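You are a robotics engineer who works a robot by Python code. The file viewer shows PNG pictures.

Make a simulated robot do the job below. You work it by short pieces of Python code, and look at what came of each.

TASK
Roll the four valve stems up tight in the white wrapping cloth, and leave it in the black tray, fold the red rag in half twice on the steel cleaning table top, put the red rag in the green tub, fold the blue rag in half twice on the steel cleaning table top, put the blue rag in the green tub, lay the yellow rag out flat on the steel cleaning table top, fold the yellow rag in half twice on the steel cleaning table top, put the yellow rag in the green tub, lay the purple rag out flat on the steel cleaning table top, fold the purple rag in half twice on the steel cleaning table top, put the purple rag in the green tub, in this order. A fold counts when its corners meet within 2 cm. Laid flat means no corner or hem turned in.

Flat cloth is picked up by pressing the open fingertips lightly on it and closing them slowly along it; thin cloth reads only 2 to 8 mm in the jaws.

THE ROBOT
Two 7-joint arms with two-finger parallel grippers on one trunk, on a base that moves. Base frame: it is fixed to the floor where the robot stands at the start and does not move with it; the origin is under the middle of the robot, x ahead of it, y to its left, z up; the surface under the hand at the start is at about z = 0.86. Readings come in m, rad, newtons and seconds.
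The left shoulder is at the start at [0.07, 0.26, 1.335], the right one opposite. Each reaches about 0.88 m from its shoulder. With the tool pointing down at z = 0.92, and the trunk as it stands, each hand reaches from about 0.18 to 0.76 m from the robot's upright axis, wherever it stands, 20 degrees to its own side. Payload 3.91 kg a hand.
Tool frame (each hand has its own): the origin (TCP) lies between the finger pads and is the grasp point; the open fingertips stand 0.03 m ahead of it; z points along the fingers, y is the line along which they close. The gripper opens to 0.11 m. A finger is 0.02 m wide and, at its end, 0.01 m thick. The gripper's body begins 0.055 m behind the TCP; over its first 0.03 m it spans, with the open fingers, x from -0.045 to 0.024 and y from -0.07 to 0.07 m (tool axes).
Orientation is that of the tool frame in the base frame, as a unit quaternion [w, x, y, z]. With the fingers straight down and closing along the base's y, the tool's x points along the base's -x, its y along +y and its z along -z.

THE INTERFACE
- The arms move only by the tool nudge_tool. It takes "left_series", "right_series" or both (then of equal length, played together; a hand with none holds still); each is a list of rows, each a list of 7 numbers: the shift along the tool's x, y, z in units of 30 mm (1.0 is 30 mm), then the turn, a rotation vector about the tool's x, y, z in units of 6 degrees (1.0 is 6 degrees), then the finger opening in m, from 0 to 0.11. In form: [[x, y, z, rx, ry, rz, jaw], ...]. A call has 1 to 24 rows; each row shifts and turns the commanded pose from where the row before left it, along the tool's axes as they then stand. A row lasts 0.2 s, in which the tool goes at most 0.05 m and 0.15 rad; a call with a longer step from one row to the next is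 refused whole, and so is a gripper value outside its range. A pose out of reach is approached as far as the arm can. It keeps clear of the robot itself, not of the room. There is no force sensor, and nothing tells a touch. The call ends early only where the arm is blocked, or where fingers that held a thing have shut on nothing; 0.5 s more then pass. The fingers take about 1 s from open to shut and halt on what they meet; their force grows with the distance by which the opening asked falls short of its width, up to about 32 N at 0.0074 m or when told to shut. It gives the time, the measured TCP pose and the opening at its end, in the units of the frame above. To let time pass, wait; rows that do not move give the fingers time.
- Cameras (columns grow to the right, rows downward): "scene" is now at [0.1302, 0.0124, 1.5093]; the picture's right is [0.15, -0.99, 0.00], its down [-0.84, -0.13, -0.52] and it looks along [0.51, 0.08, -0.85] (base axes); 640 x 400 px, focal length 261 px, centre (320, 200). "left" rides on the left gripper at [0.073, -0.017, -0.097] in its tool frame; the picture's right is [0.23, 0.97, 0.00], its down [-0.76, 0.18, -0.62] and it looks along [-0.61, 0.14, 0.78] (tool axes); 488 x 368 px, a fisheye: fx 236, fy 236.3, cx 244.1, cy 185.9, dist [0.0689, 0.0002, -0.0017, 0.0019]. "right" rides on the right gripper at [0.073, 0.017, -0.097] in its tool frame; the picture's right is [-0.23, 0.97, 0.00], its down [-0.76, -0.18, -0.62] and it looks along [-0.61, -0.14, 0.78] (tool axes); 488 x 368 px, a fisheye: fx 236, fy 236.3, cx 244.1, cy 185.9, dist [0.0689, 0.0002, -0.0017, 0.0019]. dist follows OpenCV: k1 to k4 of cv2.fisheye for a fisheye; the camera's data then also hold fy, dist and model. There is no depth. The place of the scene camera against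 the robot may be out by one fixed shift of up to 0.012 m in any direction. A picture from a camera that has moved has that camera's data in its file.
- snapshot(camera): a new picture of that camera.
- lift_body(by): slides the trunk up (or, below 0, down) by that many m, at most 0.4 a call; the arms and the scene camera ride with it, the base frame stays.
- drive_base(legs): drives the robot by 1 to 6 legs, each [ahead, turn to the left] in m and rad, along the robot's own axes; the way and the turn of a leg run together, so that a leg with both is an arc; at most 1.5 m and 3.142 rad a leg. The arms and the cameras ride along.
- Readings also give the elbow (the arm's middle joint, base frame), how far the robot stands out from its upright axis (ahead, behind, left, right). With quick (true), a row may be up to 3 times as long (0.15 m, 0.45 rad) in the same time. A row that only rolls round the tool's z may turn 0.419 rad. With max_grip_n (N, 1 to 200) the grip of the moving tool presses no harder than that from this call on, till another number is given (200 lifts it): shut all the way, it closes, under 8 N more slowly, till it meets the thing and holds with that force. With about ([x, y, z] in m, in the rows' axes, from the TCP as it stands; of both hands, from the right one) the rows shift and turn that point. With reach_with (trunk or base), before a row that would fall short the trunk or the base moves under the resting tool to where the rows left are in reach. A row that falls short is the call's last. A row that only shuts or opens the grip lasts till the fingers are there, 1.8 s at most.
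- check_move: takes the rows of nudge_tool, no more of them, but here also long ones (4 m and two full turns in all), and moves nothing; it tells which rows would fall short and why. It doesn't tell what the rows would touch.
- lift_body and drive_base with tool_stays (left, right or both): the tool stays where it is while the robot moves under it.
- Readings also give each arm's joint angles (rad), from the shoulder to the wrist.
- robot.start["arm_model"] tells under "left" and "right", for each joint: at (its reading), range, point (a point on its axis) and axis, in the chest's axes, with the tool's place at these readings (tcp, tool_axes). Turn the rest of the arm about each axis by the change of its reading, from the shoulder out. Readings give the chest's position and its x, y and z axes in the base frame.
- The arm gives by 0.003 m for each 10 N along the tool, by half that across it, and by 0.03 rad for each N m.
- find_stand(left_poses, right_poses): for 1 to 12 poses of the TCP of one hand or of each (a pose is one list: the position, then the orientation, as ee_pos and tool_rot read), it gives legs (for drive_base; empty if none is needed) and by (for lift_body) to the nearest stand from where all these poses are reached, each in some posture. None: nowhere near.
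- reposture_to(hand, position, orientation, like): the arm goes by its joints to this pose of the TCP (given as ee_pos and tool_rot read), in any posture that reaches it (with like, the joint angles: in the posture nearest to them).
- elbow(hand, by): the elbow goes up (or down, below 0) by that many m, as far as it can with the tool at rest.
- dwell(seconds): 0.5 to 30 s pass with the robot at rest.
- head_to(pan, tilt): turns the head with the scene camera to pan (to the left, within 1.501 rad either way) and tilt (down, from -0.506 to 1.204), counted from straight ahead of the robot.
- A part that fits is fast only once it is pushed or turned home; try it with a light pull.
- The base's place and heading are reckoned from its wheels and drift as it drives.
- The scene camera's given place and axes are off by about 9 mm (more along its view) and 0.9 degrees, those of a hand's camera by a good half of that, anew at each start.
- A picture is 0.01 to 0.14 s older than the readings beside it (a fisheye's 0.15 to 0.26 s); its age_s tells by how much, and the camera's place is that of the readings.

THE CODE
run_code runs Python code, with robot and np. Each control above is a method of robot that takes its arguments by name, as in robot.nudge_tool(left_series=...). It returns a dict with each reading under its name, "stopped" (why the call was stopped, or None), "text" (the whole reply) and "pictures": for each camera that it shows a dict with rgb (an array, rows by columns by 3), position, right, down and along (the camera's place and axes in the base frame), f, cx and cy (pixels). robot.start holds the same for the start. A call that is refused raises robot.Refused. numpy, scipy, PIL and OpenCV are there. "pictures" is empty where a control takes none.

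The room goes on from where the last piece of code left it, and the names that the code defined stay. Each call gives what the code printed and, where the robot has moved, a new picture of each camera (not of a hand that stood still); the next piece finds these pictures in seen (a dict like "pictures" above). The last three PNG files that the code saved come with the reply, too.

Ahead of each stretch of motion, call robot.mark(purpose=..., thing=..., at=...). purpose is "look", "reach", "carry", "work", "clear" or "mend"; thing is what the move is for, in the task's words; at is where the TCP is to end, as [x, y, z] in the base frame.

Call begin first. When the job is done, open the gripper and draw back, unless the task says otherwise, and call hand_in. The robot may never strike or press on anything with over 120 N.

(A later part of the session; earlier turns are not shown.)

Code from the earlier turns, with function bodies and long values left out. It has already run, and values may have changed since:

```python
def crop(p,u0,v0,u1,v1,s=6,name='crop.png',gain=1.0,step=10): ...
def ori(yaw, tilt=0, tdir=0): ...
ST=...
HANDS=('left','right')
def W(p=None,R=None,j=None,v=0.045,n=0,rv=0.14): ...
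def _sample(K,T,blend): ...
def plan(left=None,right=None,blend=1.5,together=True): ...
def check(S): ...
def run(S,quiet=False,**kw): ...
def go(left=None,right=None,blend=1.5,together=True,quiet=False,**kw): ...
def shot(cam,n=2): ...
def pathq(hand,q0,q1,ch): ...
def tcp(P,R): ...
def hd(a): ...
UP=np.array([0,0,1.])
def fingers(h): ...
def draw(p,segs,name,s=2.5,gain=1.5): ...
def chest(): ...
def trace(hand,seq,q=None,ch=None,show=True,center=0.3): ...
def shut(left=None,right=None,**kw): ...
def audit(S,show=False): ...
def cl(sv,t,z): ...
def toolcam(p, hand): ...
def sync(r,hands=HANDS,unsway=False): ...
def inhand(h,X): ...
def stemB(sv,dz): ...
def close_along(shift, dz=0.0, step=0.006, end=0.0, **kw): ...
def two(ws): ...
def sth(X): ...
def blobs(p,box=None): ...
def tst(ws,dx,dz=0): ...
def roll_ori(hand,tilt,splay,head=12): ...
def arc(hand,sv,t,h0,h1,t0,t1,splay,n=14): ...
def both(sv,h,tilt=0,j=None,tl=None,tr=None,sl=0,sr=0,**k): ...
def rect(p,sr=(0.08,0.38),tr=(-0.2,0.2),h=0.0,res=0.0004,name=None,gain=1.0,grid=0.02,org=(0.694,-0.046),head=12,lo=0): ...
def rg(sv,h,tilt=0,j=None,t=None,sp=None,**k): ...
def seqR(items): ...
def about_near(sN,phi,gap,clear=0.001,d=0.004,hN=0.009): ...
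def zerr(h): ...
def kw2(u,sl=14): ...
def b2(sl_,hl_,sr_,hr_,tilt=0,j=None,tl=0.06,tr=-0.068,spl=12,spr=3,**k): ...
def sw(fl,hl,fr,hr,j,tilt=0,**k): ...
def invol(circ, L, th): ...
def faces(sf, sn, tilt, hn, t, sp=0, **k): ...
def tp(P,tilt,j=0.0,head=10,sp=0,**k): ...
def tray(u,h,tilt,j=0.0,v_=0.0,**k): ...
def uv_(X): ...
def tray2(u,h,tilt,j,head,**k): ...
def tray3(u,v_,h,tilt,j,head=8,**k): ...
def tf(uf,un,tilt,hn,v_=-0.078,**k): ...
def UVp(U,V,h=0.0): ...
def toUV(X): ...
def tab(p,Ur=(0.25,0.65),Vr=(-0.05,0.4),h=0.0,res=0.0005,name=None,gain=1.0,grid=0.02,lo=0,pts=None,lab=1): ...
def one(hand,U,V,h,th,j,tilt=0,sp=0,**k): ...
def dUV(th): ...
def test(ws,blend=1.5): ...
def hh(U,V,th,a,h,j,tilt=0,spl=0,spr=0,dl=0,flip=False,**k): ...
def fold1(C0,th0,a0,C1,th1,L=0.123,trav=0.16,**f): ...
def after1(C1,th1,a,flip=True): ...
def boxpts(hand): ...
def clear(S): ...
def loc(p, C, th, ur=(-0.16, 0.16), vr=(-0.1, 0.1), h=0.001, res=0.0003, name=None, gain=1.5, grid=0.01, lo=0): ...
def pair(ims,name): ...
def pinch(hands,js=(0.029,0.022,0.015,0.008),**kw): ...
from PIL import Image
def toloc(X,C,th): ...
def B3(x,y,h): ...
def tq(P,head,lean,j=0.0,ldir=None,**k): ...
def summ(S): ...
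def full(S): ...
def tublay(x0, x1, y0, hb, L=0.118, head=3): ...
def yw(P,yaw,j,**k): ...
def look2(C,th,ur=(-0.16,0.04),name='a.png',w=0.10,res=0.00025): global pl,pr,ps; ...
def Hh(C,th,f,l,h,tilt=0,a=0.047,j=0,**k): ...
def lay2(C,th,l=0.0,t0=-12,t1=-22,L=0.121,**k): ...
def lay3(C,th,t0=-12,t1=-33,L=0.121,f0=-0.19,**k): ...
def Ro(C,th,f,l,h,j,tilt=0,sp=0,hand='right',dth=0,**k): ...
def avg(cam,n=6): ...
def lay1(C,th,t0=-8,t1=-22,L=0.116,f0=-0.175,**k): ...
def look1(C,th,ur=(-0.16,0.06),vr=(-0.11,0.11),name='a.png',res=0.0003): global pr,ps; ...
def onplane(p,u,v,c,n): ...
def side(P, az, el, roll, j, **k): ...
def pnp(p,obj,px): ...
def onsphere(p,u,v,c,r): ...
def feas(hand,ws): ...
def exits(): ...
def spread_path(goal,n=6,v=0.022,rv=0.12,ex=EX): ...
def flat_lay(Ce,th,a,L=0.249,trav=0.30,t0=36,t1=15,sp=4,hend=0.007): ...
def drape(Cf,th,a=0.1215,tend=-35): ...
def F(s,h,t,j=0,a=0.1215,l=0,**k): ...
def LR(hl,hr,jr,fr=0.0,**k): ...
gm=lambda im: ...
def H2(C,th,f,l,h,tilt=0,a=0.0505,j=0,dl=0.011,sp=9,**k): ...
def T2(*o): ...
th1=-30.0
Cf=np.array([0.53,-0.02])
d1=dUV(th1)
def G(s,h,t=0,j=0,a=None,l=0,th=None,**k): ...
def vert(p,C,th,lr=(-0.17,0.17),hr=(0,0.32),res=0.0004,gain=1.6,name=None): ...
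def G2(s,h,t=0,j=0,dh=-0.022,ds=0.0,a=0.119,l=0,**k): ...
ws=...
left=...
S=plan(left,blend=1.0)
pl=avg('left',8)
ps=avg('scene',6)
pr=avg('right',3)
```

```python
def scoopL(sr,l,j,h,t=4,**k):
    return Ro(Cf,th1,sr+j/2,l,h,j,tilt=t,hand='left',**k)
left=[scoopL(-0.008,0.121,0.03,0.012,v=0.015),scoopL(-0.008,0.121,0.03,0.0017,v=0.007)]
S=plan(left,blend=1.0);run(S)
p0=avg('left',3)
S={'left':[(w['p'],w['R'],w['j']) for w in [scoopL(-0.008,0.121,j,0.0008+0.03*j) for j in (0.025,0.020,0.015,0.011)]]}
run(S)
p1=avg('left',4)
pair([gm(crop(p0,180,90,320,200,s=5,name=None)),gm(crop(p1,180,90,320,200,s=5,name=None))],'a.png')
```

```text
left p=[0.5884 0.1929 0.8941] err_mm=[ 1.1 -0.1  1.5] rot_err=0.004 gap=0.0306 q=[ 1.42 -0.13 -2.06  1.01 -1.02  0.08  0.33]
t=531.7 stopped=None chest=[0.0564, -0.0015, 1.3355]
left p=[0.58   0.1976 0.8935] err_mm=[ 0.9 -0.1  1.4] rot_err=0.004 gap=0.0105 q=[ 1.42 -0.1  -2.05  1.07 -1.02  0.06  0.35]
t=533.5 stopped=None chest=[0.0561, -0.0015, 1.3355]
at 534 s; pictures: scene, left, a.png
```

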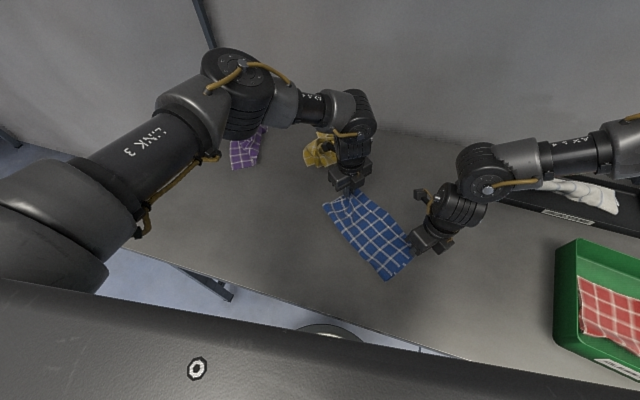

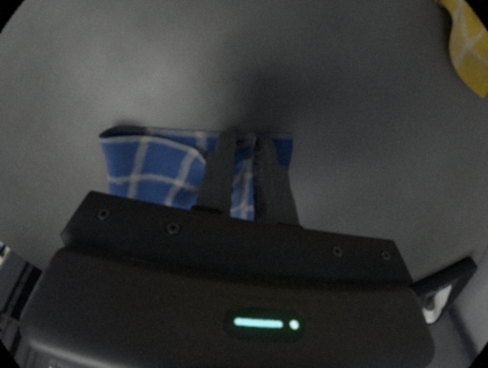

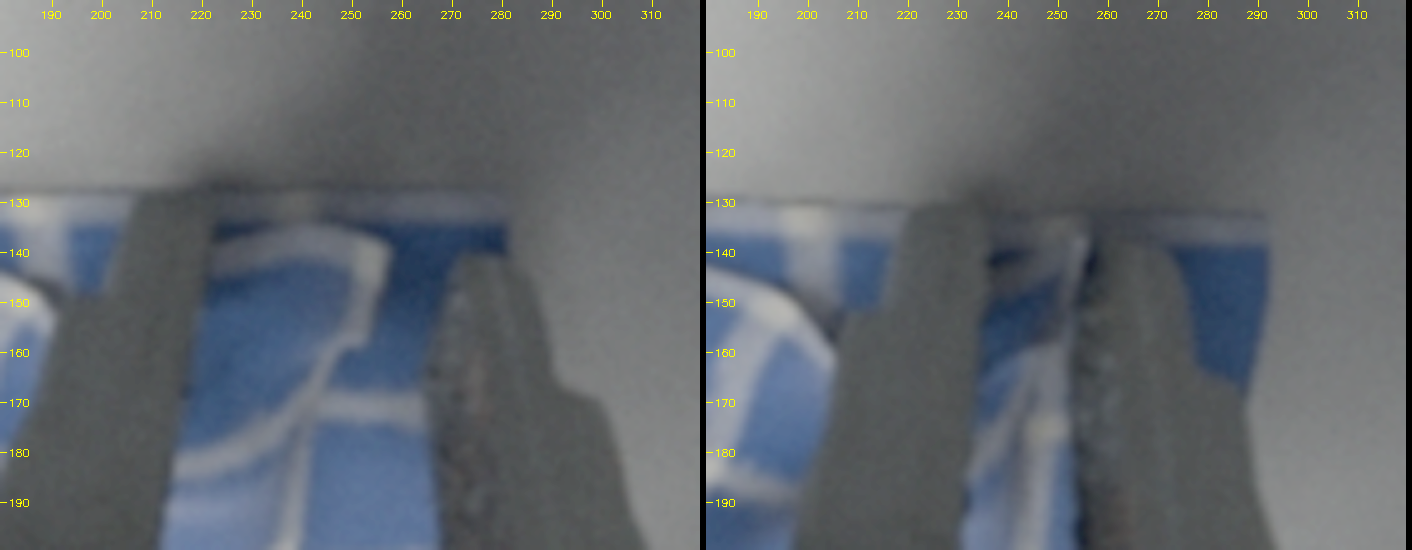

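```python
S={'left':[(w['p'],w['R'],w['j']) for w in [scoopL(-0.008,0.121,j,0.0012) for j in (0.006,0.0)]]}
run(S);pinch(['left'],js=())
def G3(sl,hl,sr,hr,t=-3,j=0,ll=0.123,lr=-0.120,**k):
    return (G(sl,hl,t,j,a=ll,**k)[0],G(sr,hr,t,j,a=-lr,**k)[1])
ws=[G3(-0.008,0.012,0.036,0.014,t=2,ll=0.122,v=0.01),G3(0.0,0.04,0.032,0.045,t=0,ll=0.124,v=0.018)]
S=plan(**two(ws),blend=1.2);full(S);run(S)
look2(Cf,th1,ur=(-0.12,0.08),w=0.16,res=0.0004)
pl=avg('left',6)
pair([gm(crop(pl,130,60,330,230,s=4.5,name=None,step=20)),gm(crop(pr,120,60,340,220,s=3.5,name=None,step=20))],'h.png')
```

```text
left p=[0.5751 0.2001 0.8933] err_mm=[ 0.8 -0.4  1.2] rot_err=0.002 gap=0.0031 q=[ 1.42 -0.08 -2.05  1.1  -1.02  0.04  0.36]
t=534.3 stopped=None chest=[0.056, -0.0013, 1.3355]
left p=[0.5752 0.2001 0.8932] err_mm=[ 0.9 -0.4  1.1] rot_err=0.002 gap=0.0031 q=[ 1.42 -0.08 -2.05  1.1  -1.02  0.04  0.36]
t=534.7 stopped=None chest=[0.0561, -0.0014, 1.3355]
left 5 min [ 1.39 -0.14 -2.02  1.02 -1.15 -0.01  0.29] max [ 1.48 -0.07 -1.95  1.07 -1.1   0.15  0.33] step 0.05 err 0.0000
right 5 min [ 1.43  0.39 -2.12  1.97 -1.09 -0.33 -0.83] max [ 1.55  0.47 -2.06  2.09 -1.04 -0.26 -0.64] step 0.13 err 0.0000
every row is in reach
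left p=[0.5857 0.1985 0.9306] err_mm=[ 1.1  0.5 -0.4] rot_err=0.006 gap=0.0031 q=[ 1.48 -0.14 -2.04  1.02 -1.13  0.16  0.34]
right p=[ 0.4889 -0.0276  0.9363] err_mm=[-1.4  1.7  0.3] rot_err=0.005 gap=0.0017 q=[ 1.59  0.37 -2.17  2.09 -1.04 -0.27 -0.61]
t=536.2 stopped=None chest=[0.0563, -0.0009, 1.3355]
at 536 s; pictures: scene, right, left, a.png, h.png
```

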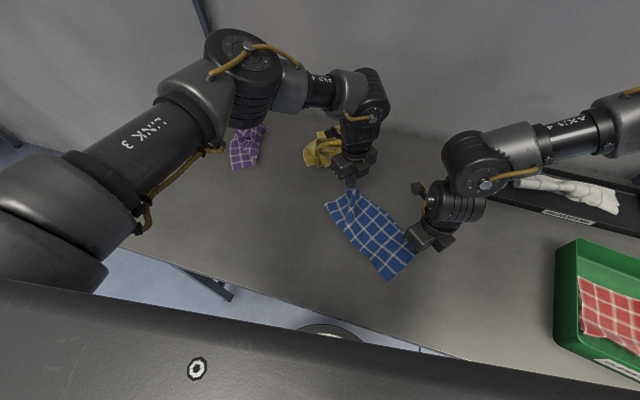

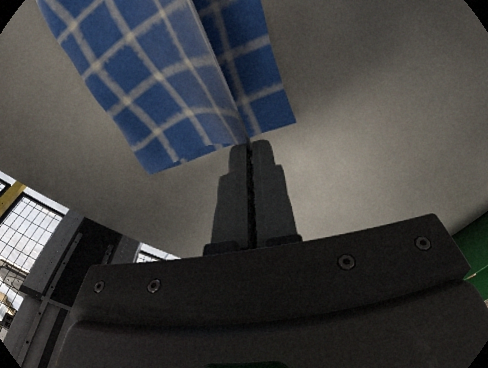

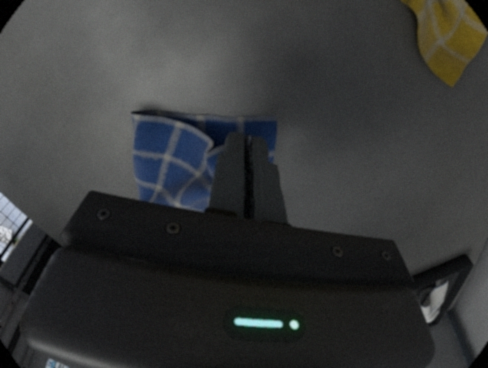

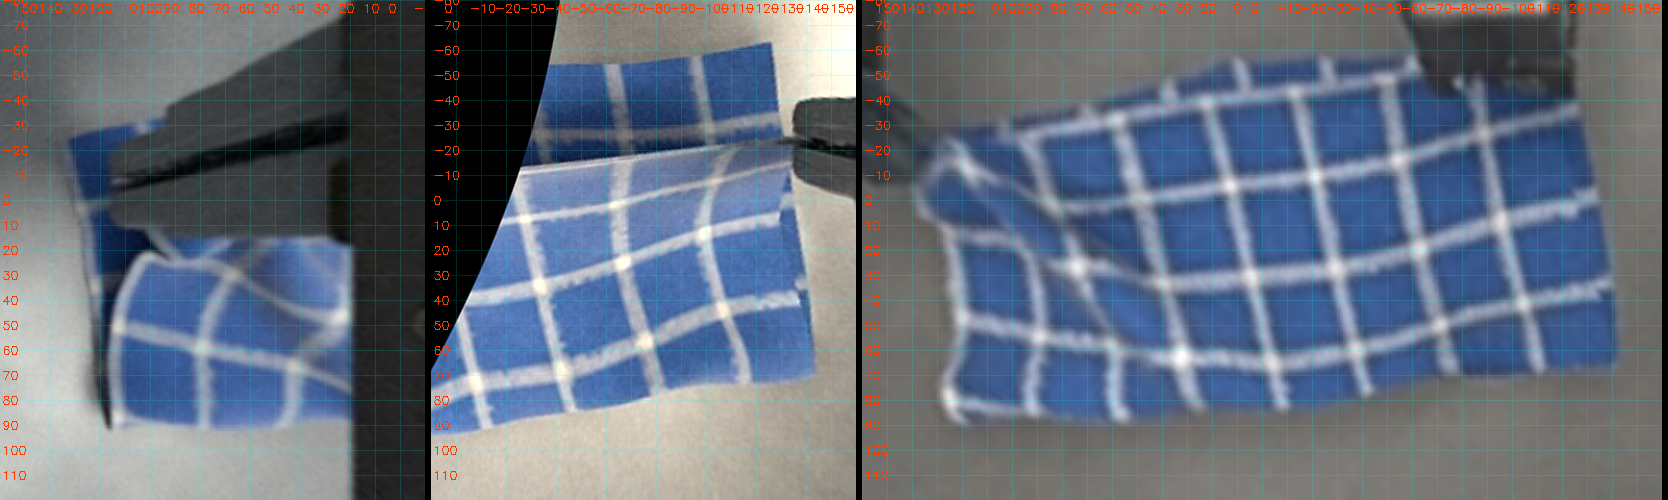

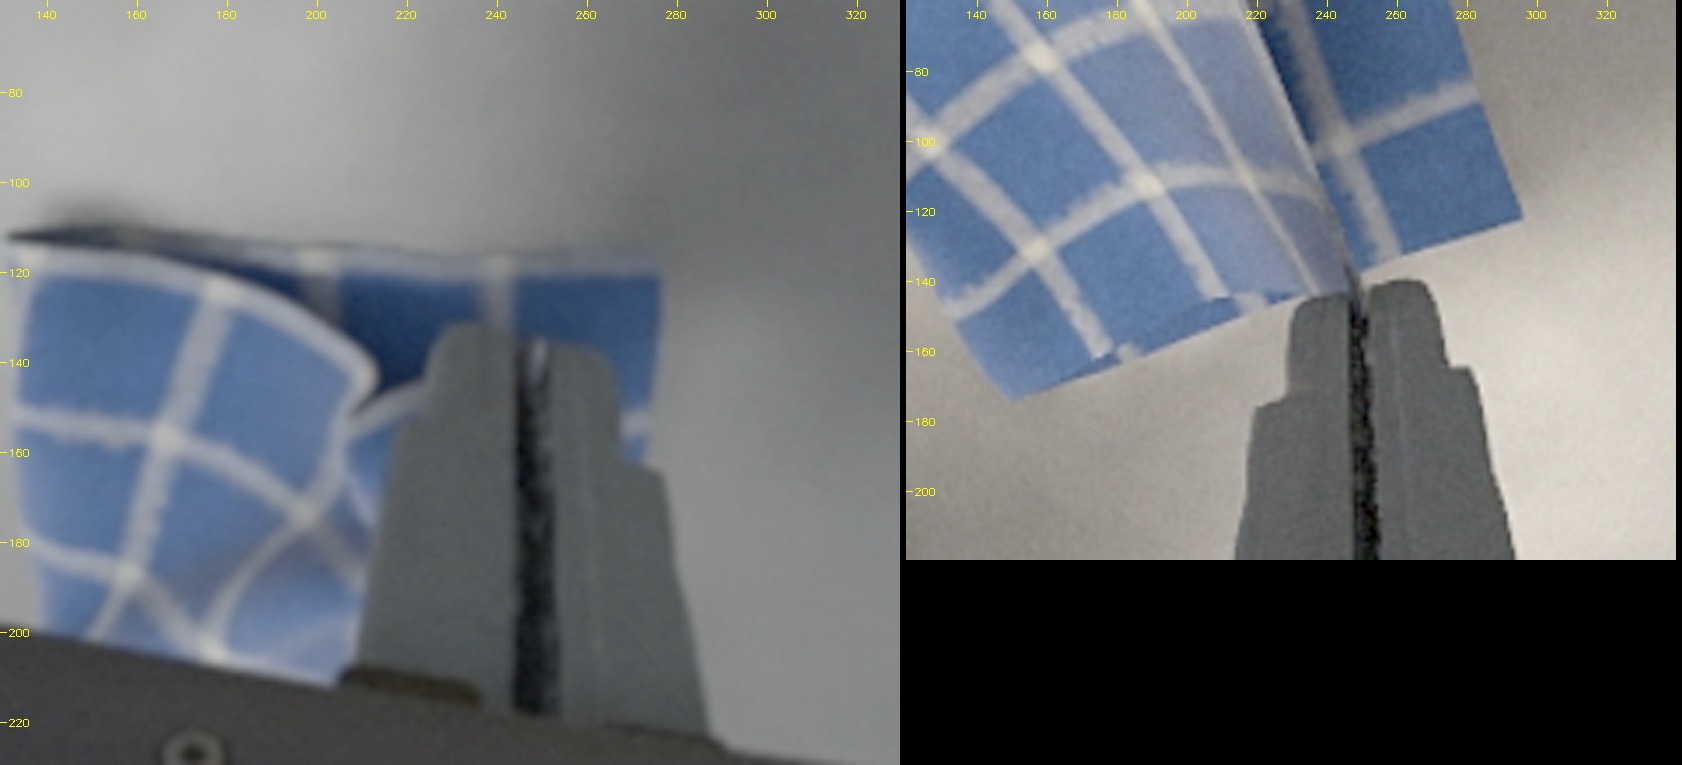

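```python
wl=[G(0.001,0.024,-2,0,a=0.1245,v=0.012)[0],G(0.001,0.008,-3,0,a=0.1245,v=0.01)[0],G(0.004,0.009,-2,0.014,a=0.1245,n=2)[0],G(0.006,0.012,0,0.028,a=0.1245,n=1.5)[0],G(-0.012,0.034,0,0.04,a=0.123,v=0.018)[0]]
wr=[G(0.044,0.026,-4,0,a=0.120,v=0.012)[1],G(0.050,0.007,-7,0,a=0.120,v=0.01)[1]]+[G(0.050,0.007,-7,0,a=0.120)[1]]*3
S=plan(wl,wr,blend=1.0);full(S);run(S)
pl=avg('left',8);ps=avg('scene',6);pr=avg('right',3)
pair([loc(pl,Cf,th1,ur=(-0.11,0.07),vr=(0.04,0.16),res=0.0003,gain=1.9),loc(ps,Cf,th1,ur=(-0.11,0.08),vr=(-0.15,0.16),res=0.0003,gain=1.7)],'a.png')
pair([gm(crop(pl,140,70,340,220,s=4.5,name=None,step=20)),gm(crop(pr,120,60,340,220,s=3.5,name=None,step=20))],'h.png')
```

```text
left 11 min [ 1.4  -0.23 -2.1   0.8  -1.15  0.1   0.23] max [ 1.47 -0.11 -2.    1.08 -1.14  0.22  0.35] step 0.12 err 0.0000
right 11 min [ 1.4   0.42 -2.11  1.92 -1.07 -0.27 -0.93] max [ 1.54  0.54 -2.    2.07 -1.05 -0.22 -0.67] step 0.08 err 0.0000
every row is in reach
left p=[0.5751 0.2027 0.9249] err_mm=[ 1.4 -0.5 -0.1] rot_err=0.005 gap=0.0401 q=[ 1.48 -0.11 -2.02  1.09 -1.13  0.11  0.36]
right p=[ 0.508  -0.0392  0.898 ] err_mm=[-1.   0.9  0.2] rot_err=0.003 gap=0.0017 q=[ 1.5   0.48 -2.17  1.94 -0.91 -0.18 -0.88]
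t=539.1 stopped=None chest=[0.0566, -0.0015, 1.3355]
at 539 s; pictures: scene, right, left, a.png, h.png
```

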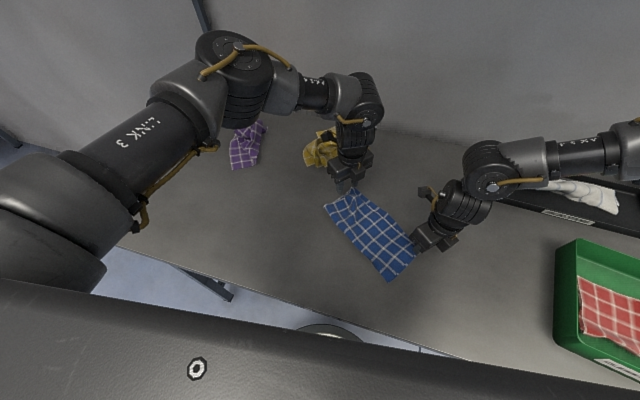

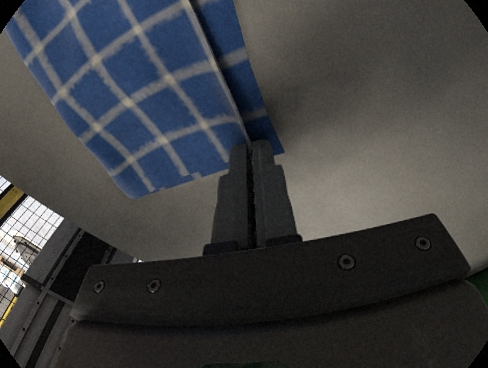

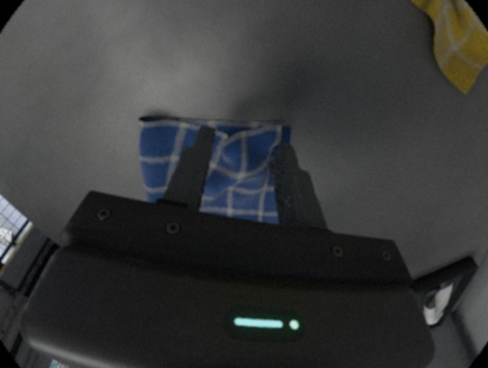

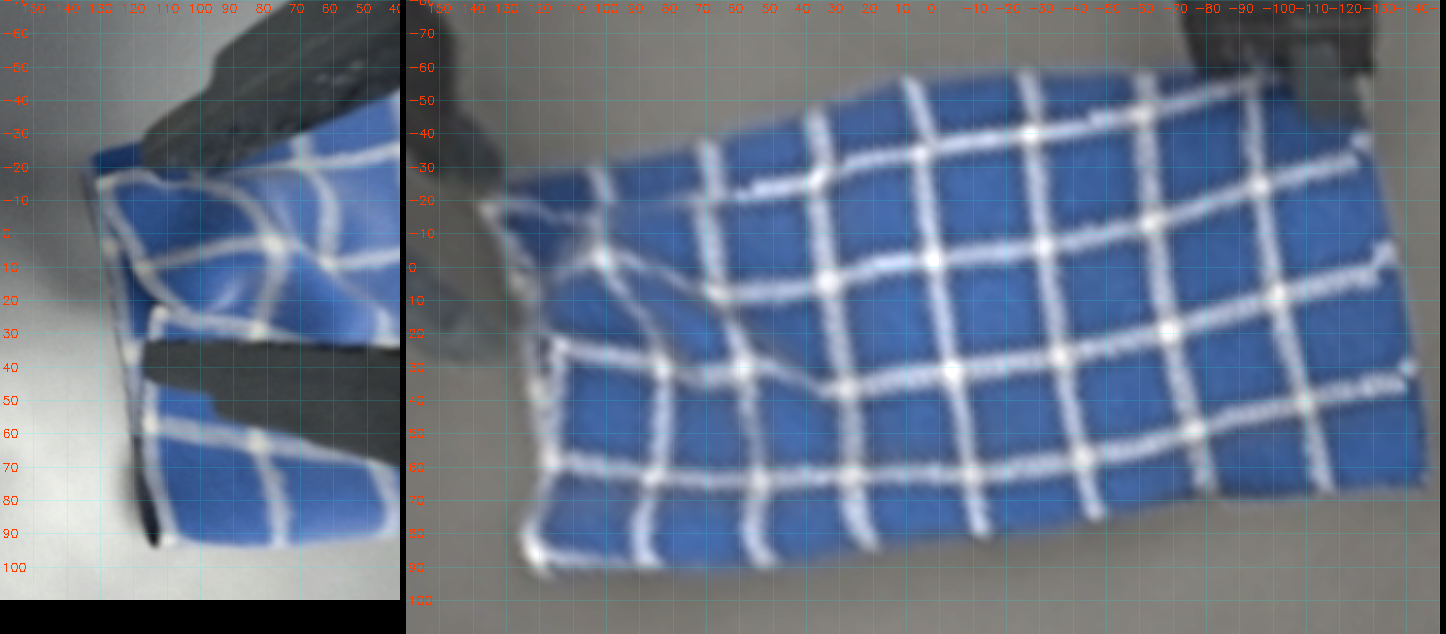

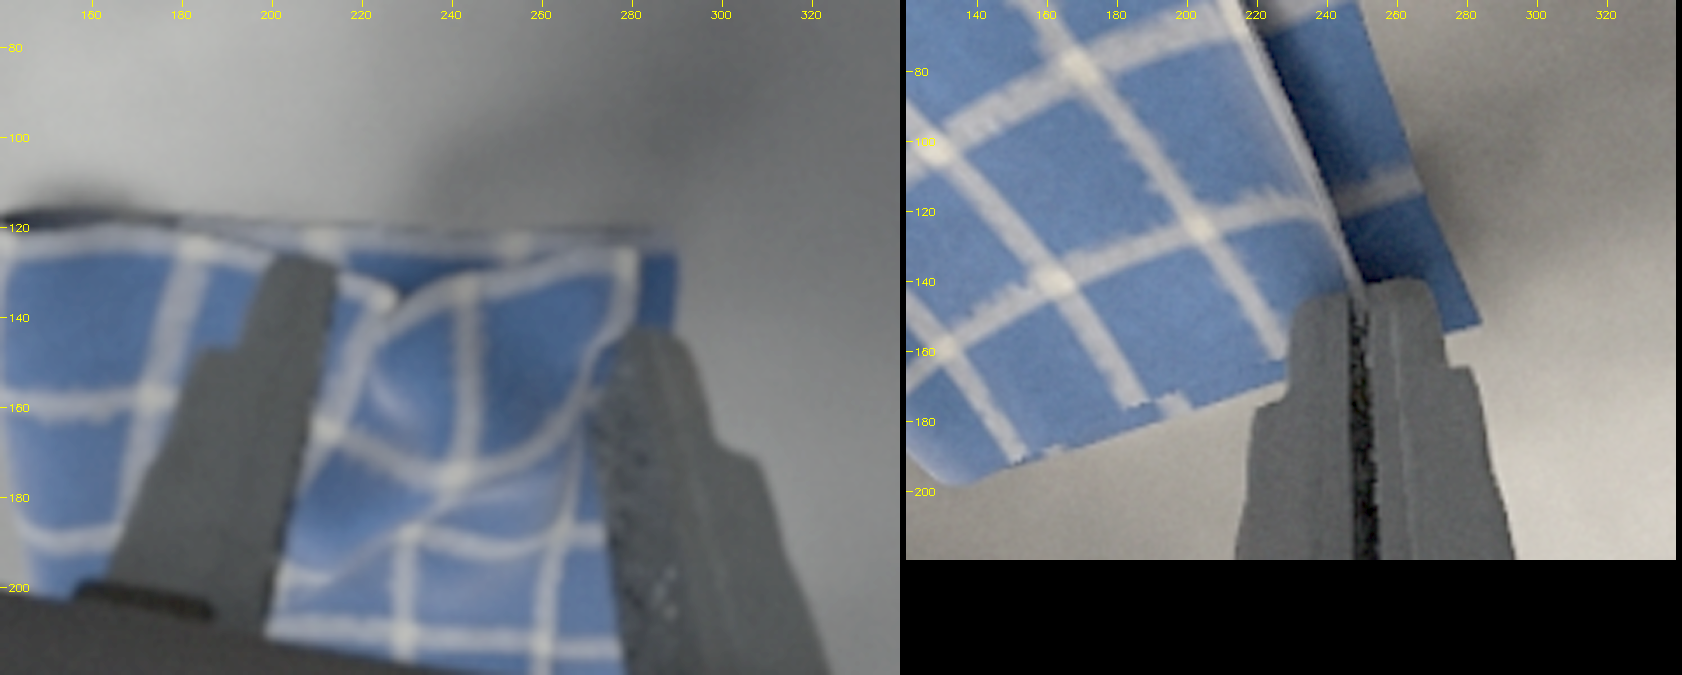

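```python
RL_=lambda s,h,j,**k:Ro(Cf,th1,s,0.1195,h,j,hand='left',**k)
S=plan([RL_(-0.021,0.012,0.042,v=0.015),RL_(-0.021,0.0,0.042,v=0.007)],blend=1.0);run(S)
S={'left':[(w['p']+UP*0.0002*(-1)**i,w['R'],w['j']) for i,w in enumerate([RL_(-0.021+0.0003*k,0.0,0.042+0.0045*k) for k in (1,2,3,4)])]}
run(S)
pl=avg('left',6);ps=avg('scene',6)
pair([loc(pl,Cf,th1,ur=(-0.11,0.07),vr=(0.04,0.16),res=0.0003,gain=1.9),loc(ps,Cf,th1,ur=(-0.11,0.08),vr=(-0.15,0.16),res=0.0003,gain=1.7)],'a.png')
Image.fromarray(gm(crop(pl,140,70,340,220,s=5,name=None,step=20))).save('h.png')
```

```text
left p=[0.5657 0.2046 0.8928] err_mm=[ 1.6 -0.   1.8] rot_err=0.007 gap=0.0401 q=[ 1.43 -0.11 -2.07  1.08 -1.07  0.09  0.36]
t=540.4 stopped=None chest=[0.056, -0.0015, 1.3357]
left p=[0.5665 0.2042 0.8927] err_mm=[1.3 0.2 1.9] rot_err=0.006 gap=0.0598 q=[ 1.42 -0.11 -2.07  1.06 -1.07  0.1   0.35]
t=541.5 stopped=None chest=[0.0559, -0.0016, 1.3357]
at 542 s; pictures: scene, left, a.png, h.png
```

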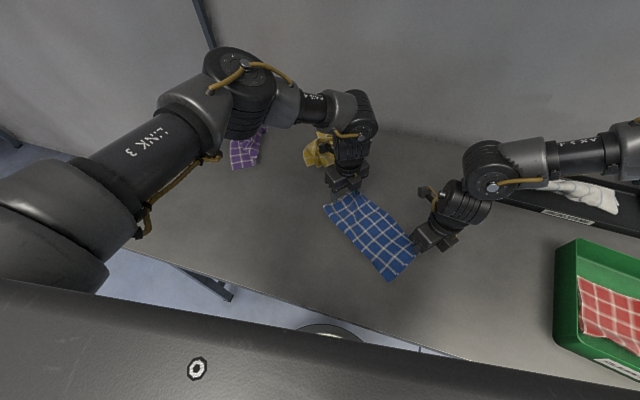

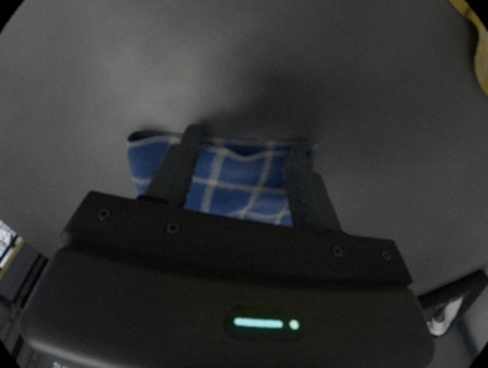

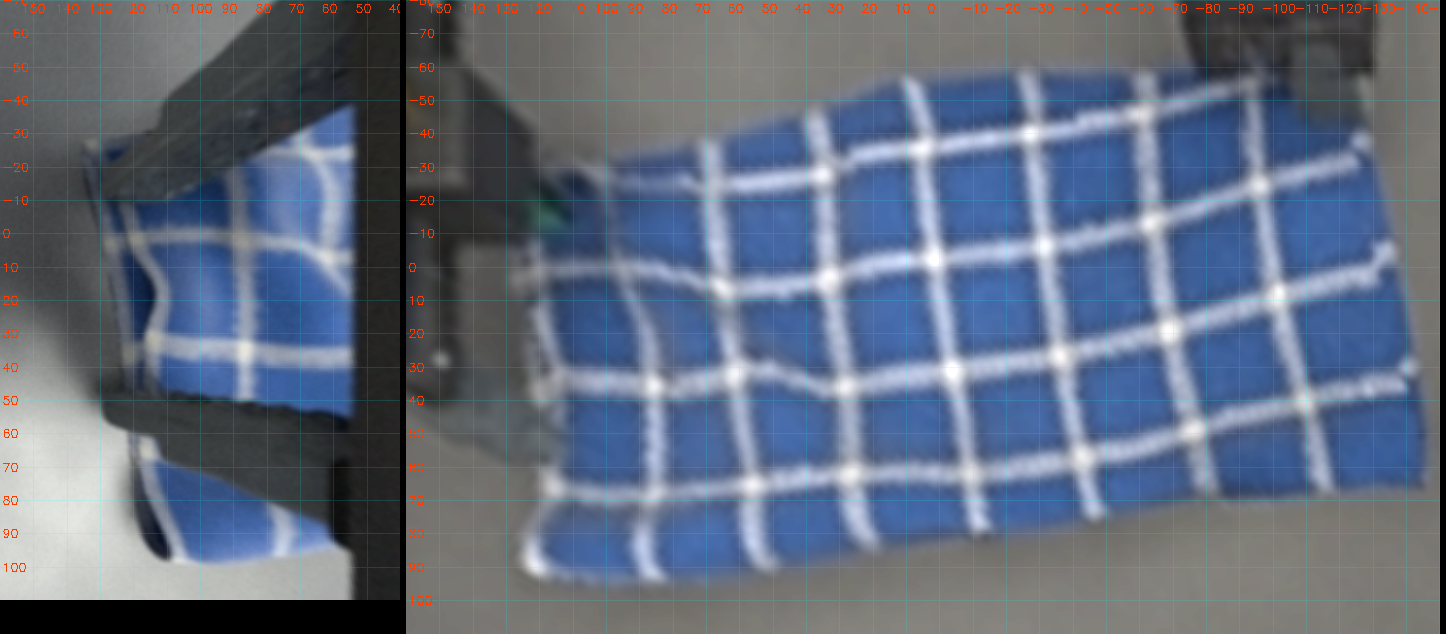

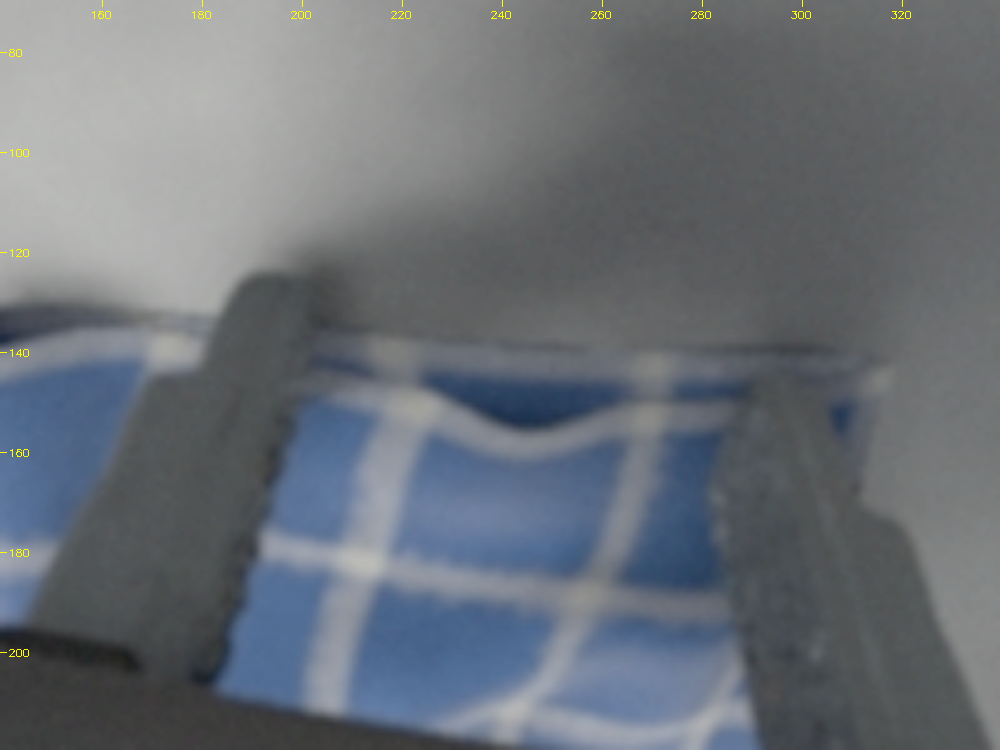

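```python
thS=68.0;aS=0.055;CS=Cf-0.017*d1-0.004*dUV(th1+90)
wl=[RL_(-0.0198,0.0,0.06,n=1),RL_(-0.0198,0.006,0.06,n=1.5),RL_(-0.0198,0.015,0.058,n=1.5),RL_(-0.0198,0.025,0.055,n=1.5),RL_(-0.022,0.036,0.05,n=1)]
wr=[G(0.054,0.007,-5,0,a=0.120,n=1)[1],G(0.060,0.007,-2,0.014,a=0.120,n=1.8)[1],G(0.068,0.006,2,0.028,a=0.120,n=1.5)[1],G(0.080,0.0055,4,0.03,a=0.120,n=1.5)[1],G(0.078,0.035,3,0.036,a=0.120,v=0.02)[1]]
pL0=Cf-0.022*d1+0.1195*dUV(th1+90);pR0=Cf+0.078*d1-0.12*dUV(th1+90);c0=(pL0+pR0)/2;v0=(pL0-pR0)/2;ang0=np.degrees(np.arctan2(v0[1],v0[0]))+12-90;r0=np.linalg.norm(v0)
for f_ in (0.33,0.66,1.0):
    ang=ang0+(thS-ang0)*f_;aa=r0+(aS-r0)*f_**1.4;c=c0+(CS-c0)*f_;h_=0.036+0.012*np.sin(np.pi*f_)-0.008*f_;sp=8*f_
    wl.append(one('left',*(c+aa*dUV(ang+90)),h_,th1+(thS-th1)*f_,0.046,sp=sp,v=0.04,rv=0.145))
    R=ori(240+(thS+90-240)*f_,sp,ang+90);wr.append(W(tcp(UVp(*(c-aa*dUV(ang+90)),h_),R),R,0.046,v=0.04,rv=0.145))
S=plan(wl,wr,blend=1.2);full(S);print(clear(S))
```

```text
left 21 min [ 1.39 -0.1  -2.01  1.04 -1.17 -0.34  0.3 ] max [ 1.51  0.04 -1.94  1.73 -1.09  0.08  2.58] step 0.20 err 0.0000
right 21 min [ 1.41  0.24 -2.11  1.53 -1.1  -0.34 -0.91] max [ 1.54  0.52 -2.    1.99 -1.03  0.06  0.46] step 0.13 err 0.0000
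every row is in reach
[0.1   0.1   0.1   0.1   0.1   0.1   0.101 0.101 0.099 0.106 0.117 0.11  0.1   0.092 0.077 0.064 0.052 0.042 0.038 0.042 0.045]
at 542 s; pictures: scene
```

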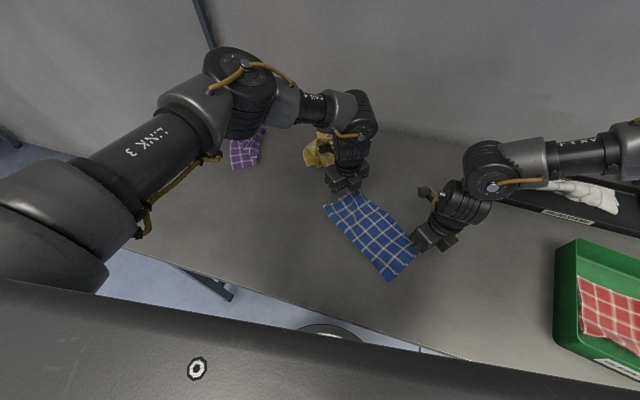

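```python
robot.mark(purpose='reach',thing='blue rag',at=list(hh(*CS,thS,aS,0,0,spl=8,spr=8)[1]['p']))
run(S)
def look3(C,th,name='a.png',h=0.003):
    global pl,pr,ps
    pl=avg('left',3);pr=avg('right',4);ps=avg('scene',3)
    pair([loc(pl,C,th,ur=(-0.15,0.15),vr=(-0.02,0.09),res=0.0003,h=h,gain=1.8),loc(pr,C,th,ur=(-0.15,0.15),vr=(-0.09,0.02),res=0.0003,h=h,gain=1.8),loc(ps,C,th,ur=(-0.15,0.15),vr=(-0.09,0.09),res=0.0003,h=h,gain=1.6)],name)
look3(CS,thS)
```

```text
left p=[0.452  0.118  0.9186] err_mm=[ 1.   0.2 -0.1] rot_err=0.005 gap=0.0479 q=[ 1.34 -0.03 -1.84  1.71 -1.25 -0.38  2.54]
right p=[0.5599 0.0749 0.919 ] err_mm=[-0.8  1.4  0.3] rot_err=0.004 gap=0.0462 q=[ 1.43  0.26 -1.91  1.51 -1.13  0.01  0.43]
t=546.2 stopped=None chest=[0.0563, -0.0012, 1.3356]
at 546 s; pictures: scene, right, left, a.png
```

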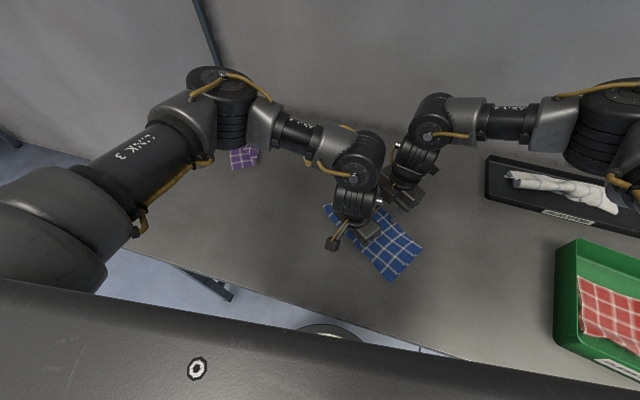

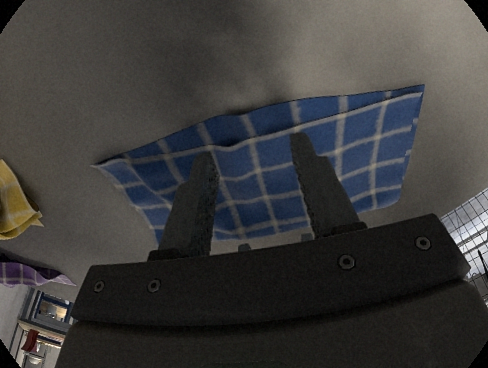

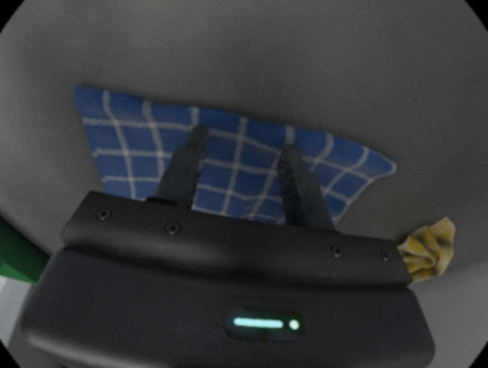

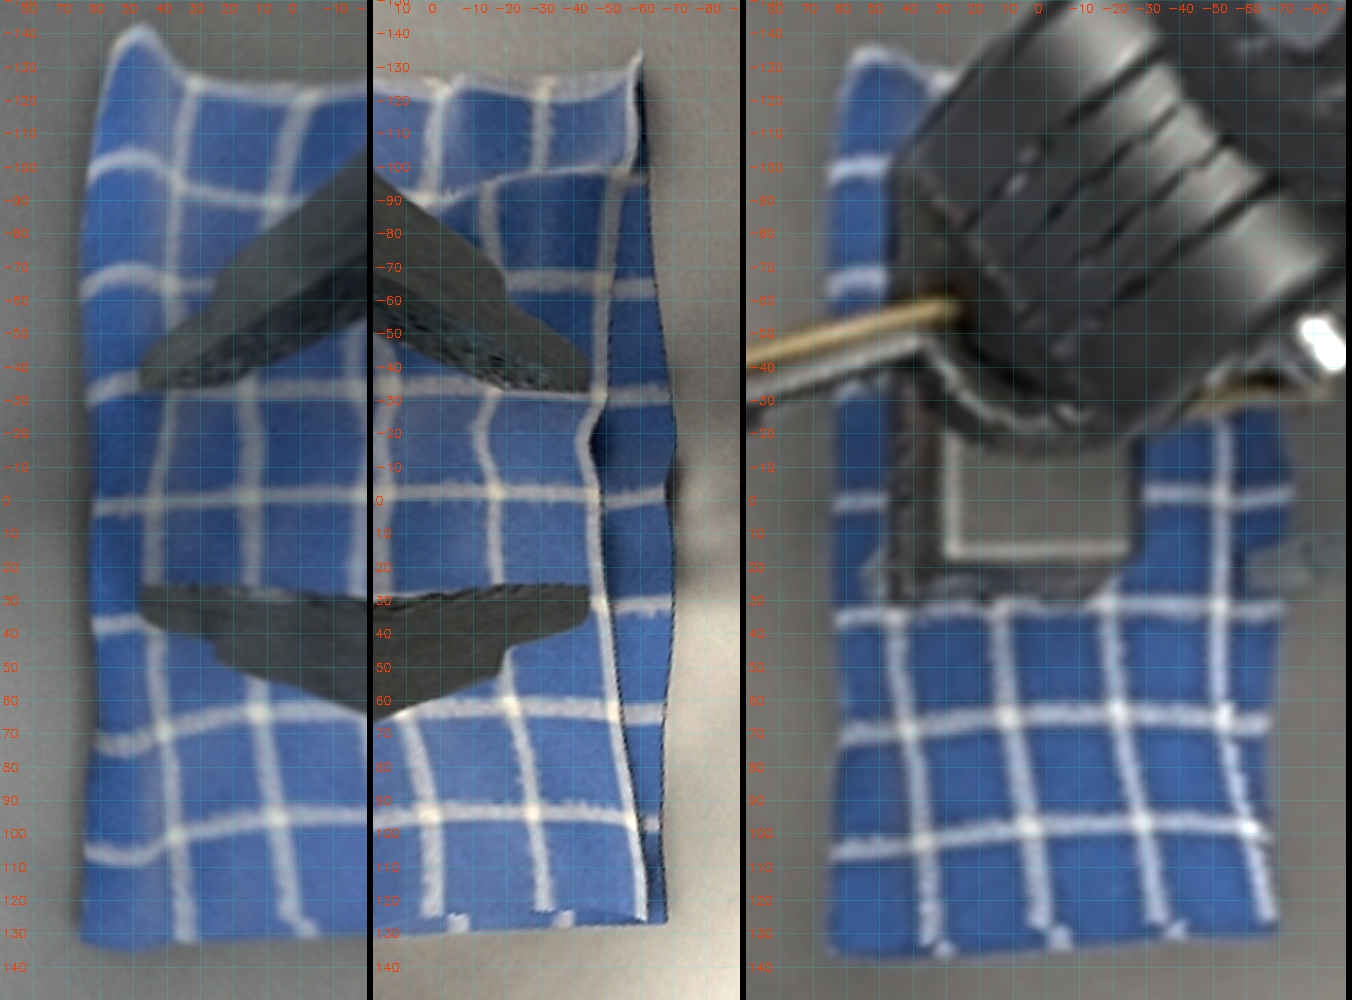

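```python
C3=CS-0.0005*dUV(thS+90);th3=69.4;a3=0.0505
ws=[hh(*C3,th3,a3,0.011,0.041,spl=9,spr=9,v=0.014),hh(*C3,th3,a3,0.0002,0.041,spl=9,spr=9,dl=0.0008,v=0.006)]
S=plan(**two(ws),blend=1.0);print(clear(S));run(S)
robot.mark(purpose='work',thing='blue rag',at=list(ws[-1][1]['p']))
S={h:[(ST['cmd'][h][0]+UP*0.0002*(-1)**i,ST['cmd'][h][1],j) for i,j in enumerate((0.036,0.031,0.026,0.021,0.017))] for h in HANDS}
run(S)
pl=avg('left',3);pr=avg('right',5)
pair([gm(crop(pl,180,90,320,220,s=6,name=None)),gm(crop(pr,180,90,320,220,s=6,name=None))],'h.png')
```

```text
[0.043 0.039 0.039 0.039 0.039]
left p=[0.456  0.1145 0.8934] err_mm=[ 1.3 -0.4  1.8] rot_err=0.005 gap=0.0415 q=[ 1.29 -0.04 -1.87  1.64 -1.21 -0.43  2.5 ]
right p=[0.5569 0.0774 0.8926] err_mm=[-1.1  1.3  1.8] rot_err=0.005 gap=0.0411 q=[ 1.38  0.24 -1.93  1.45 -1.09  0.01  0.36]
t=548.2 stopped=None chest=[0.0555, -0.0015, 1.3356]
left p=[0.456  0.1145 0.8934] err_mm=[ 1.3 -0.4  1.6] rot_err=0.003 gap=0.0167 q=[ 1.29 -0.04 -1.87  1.64 -1.21 -0.42  2.5 ]
right p=[0.5566 0.0777 0.8927] err_mm=[-1.4  1.6  1.7] rot_err=0.003 gap=0.0167 q=[ 1.38  0.24 -1.93  1.44 -1.1   0.01  0.36]
t=550.8 stopped=None chest=[0.0555, -0.0014, 1.3356]
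at 551 s; pictures: scene, right, left, h.png
```

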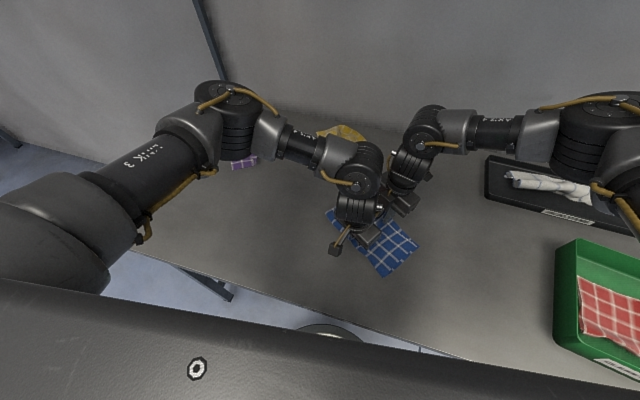

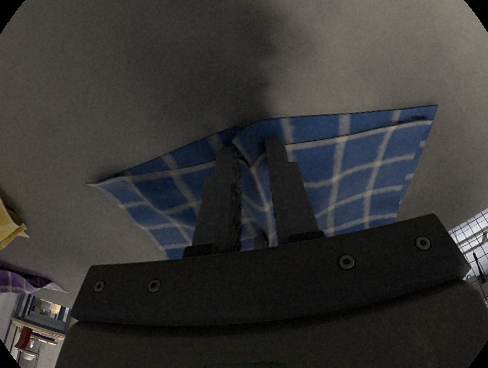

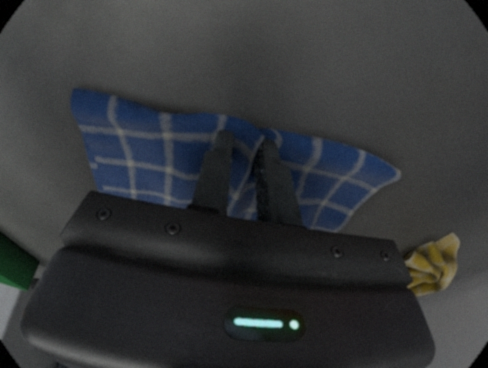

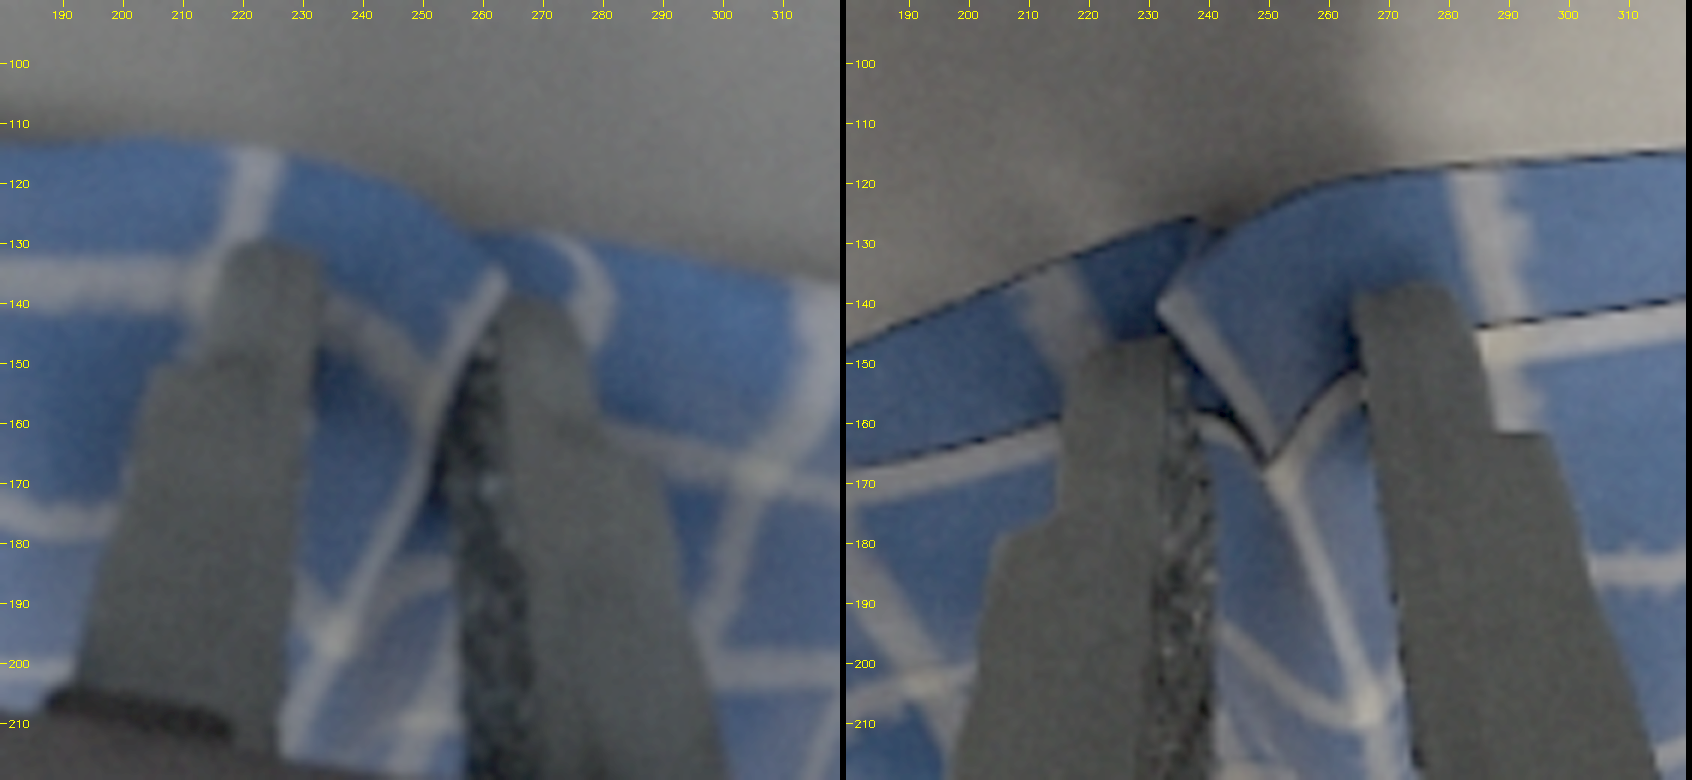

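```python
pinch(HANDS,js=(0.012,0.007))
ws=[hh(*C3,th3,a3+0.0003,0.012,0,spl=9,spr=9,v=0.01),hh(*C3,th3,a3+0.0005,0.045,0,spl=9,spr=9,v=0.02)]
go(**two(ws),blend=1.0)
pl=avg('left',3);pr=avg('right',6)
pair([crop(pl,90,40,430,260,s=2.4,name=None,gain=1.8,step=20),crop(pr,80,40,420,260,s=2.4,name=None,gain=1.8,step=20)],'h.png')
Image.fromarray(gm(crop(pr,190,85,320,175,s=8,name=None,step=10))).save('a.png')
```

```text
left p=[0.4556 0.1145 0.894 ] err_mm=[ 0.9 -0.4  2.2] rot_err=0.004 gap=0.0088 q=[ 1.29 -0.04 -1.87  1.65 -1.21 -0.43  2.5 ]
right p=[0.5565 0.0771 0.8927] err_mm=[-1.5  1.   1.7] rot_err=0.004 gap=0.0034 q=[ 1.38  0.24 -1.93  1.45 -1.1   0.01  0.36]
t=557.2 stopped=None chest=[0.0556, -0.0015, 1.3356]
left p=[0.4552 0.1151 0.9356] err_mm=[ 1.  0. -0.] rot_err=0.003 gap=0.0031 q=[ 1.4  -0.04 -1.85  1.74 -1.25 -0.36  2.61]
right p=[0.5574 0.0768 0.9358] err_mm=[-1.   0.9  0.2] rot_err=0.005 gap=0.0034 q=[ 1.46  0.26 -1.88  1.54 -1.16  0.04  0.42]
t=558.5 stopped=None chest=[0.0565, -0.0013, 1.3347]
at 559 s; pictures: scene, right, left, h.png, a.png
```

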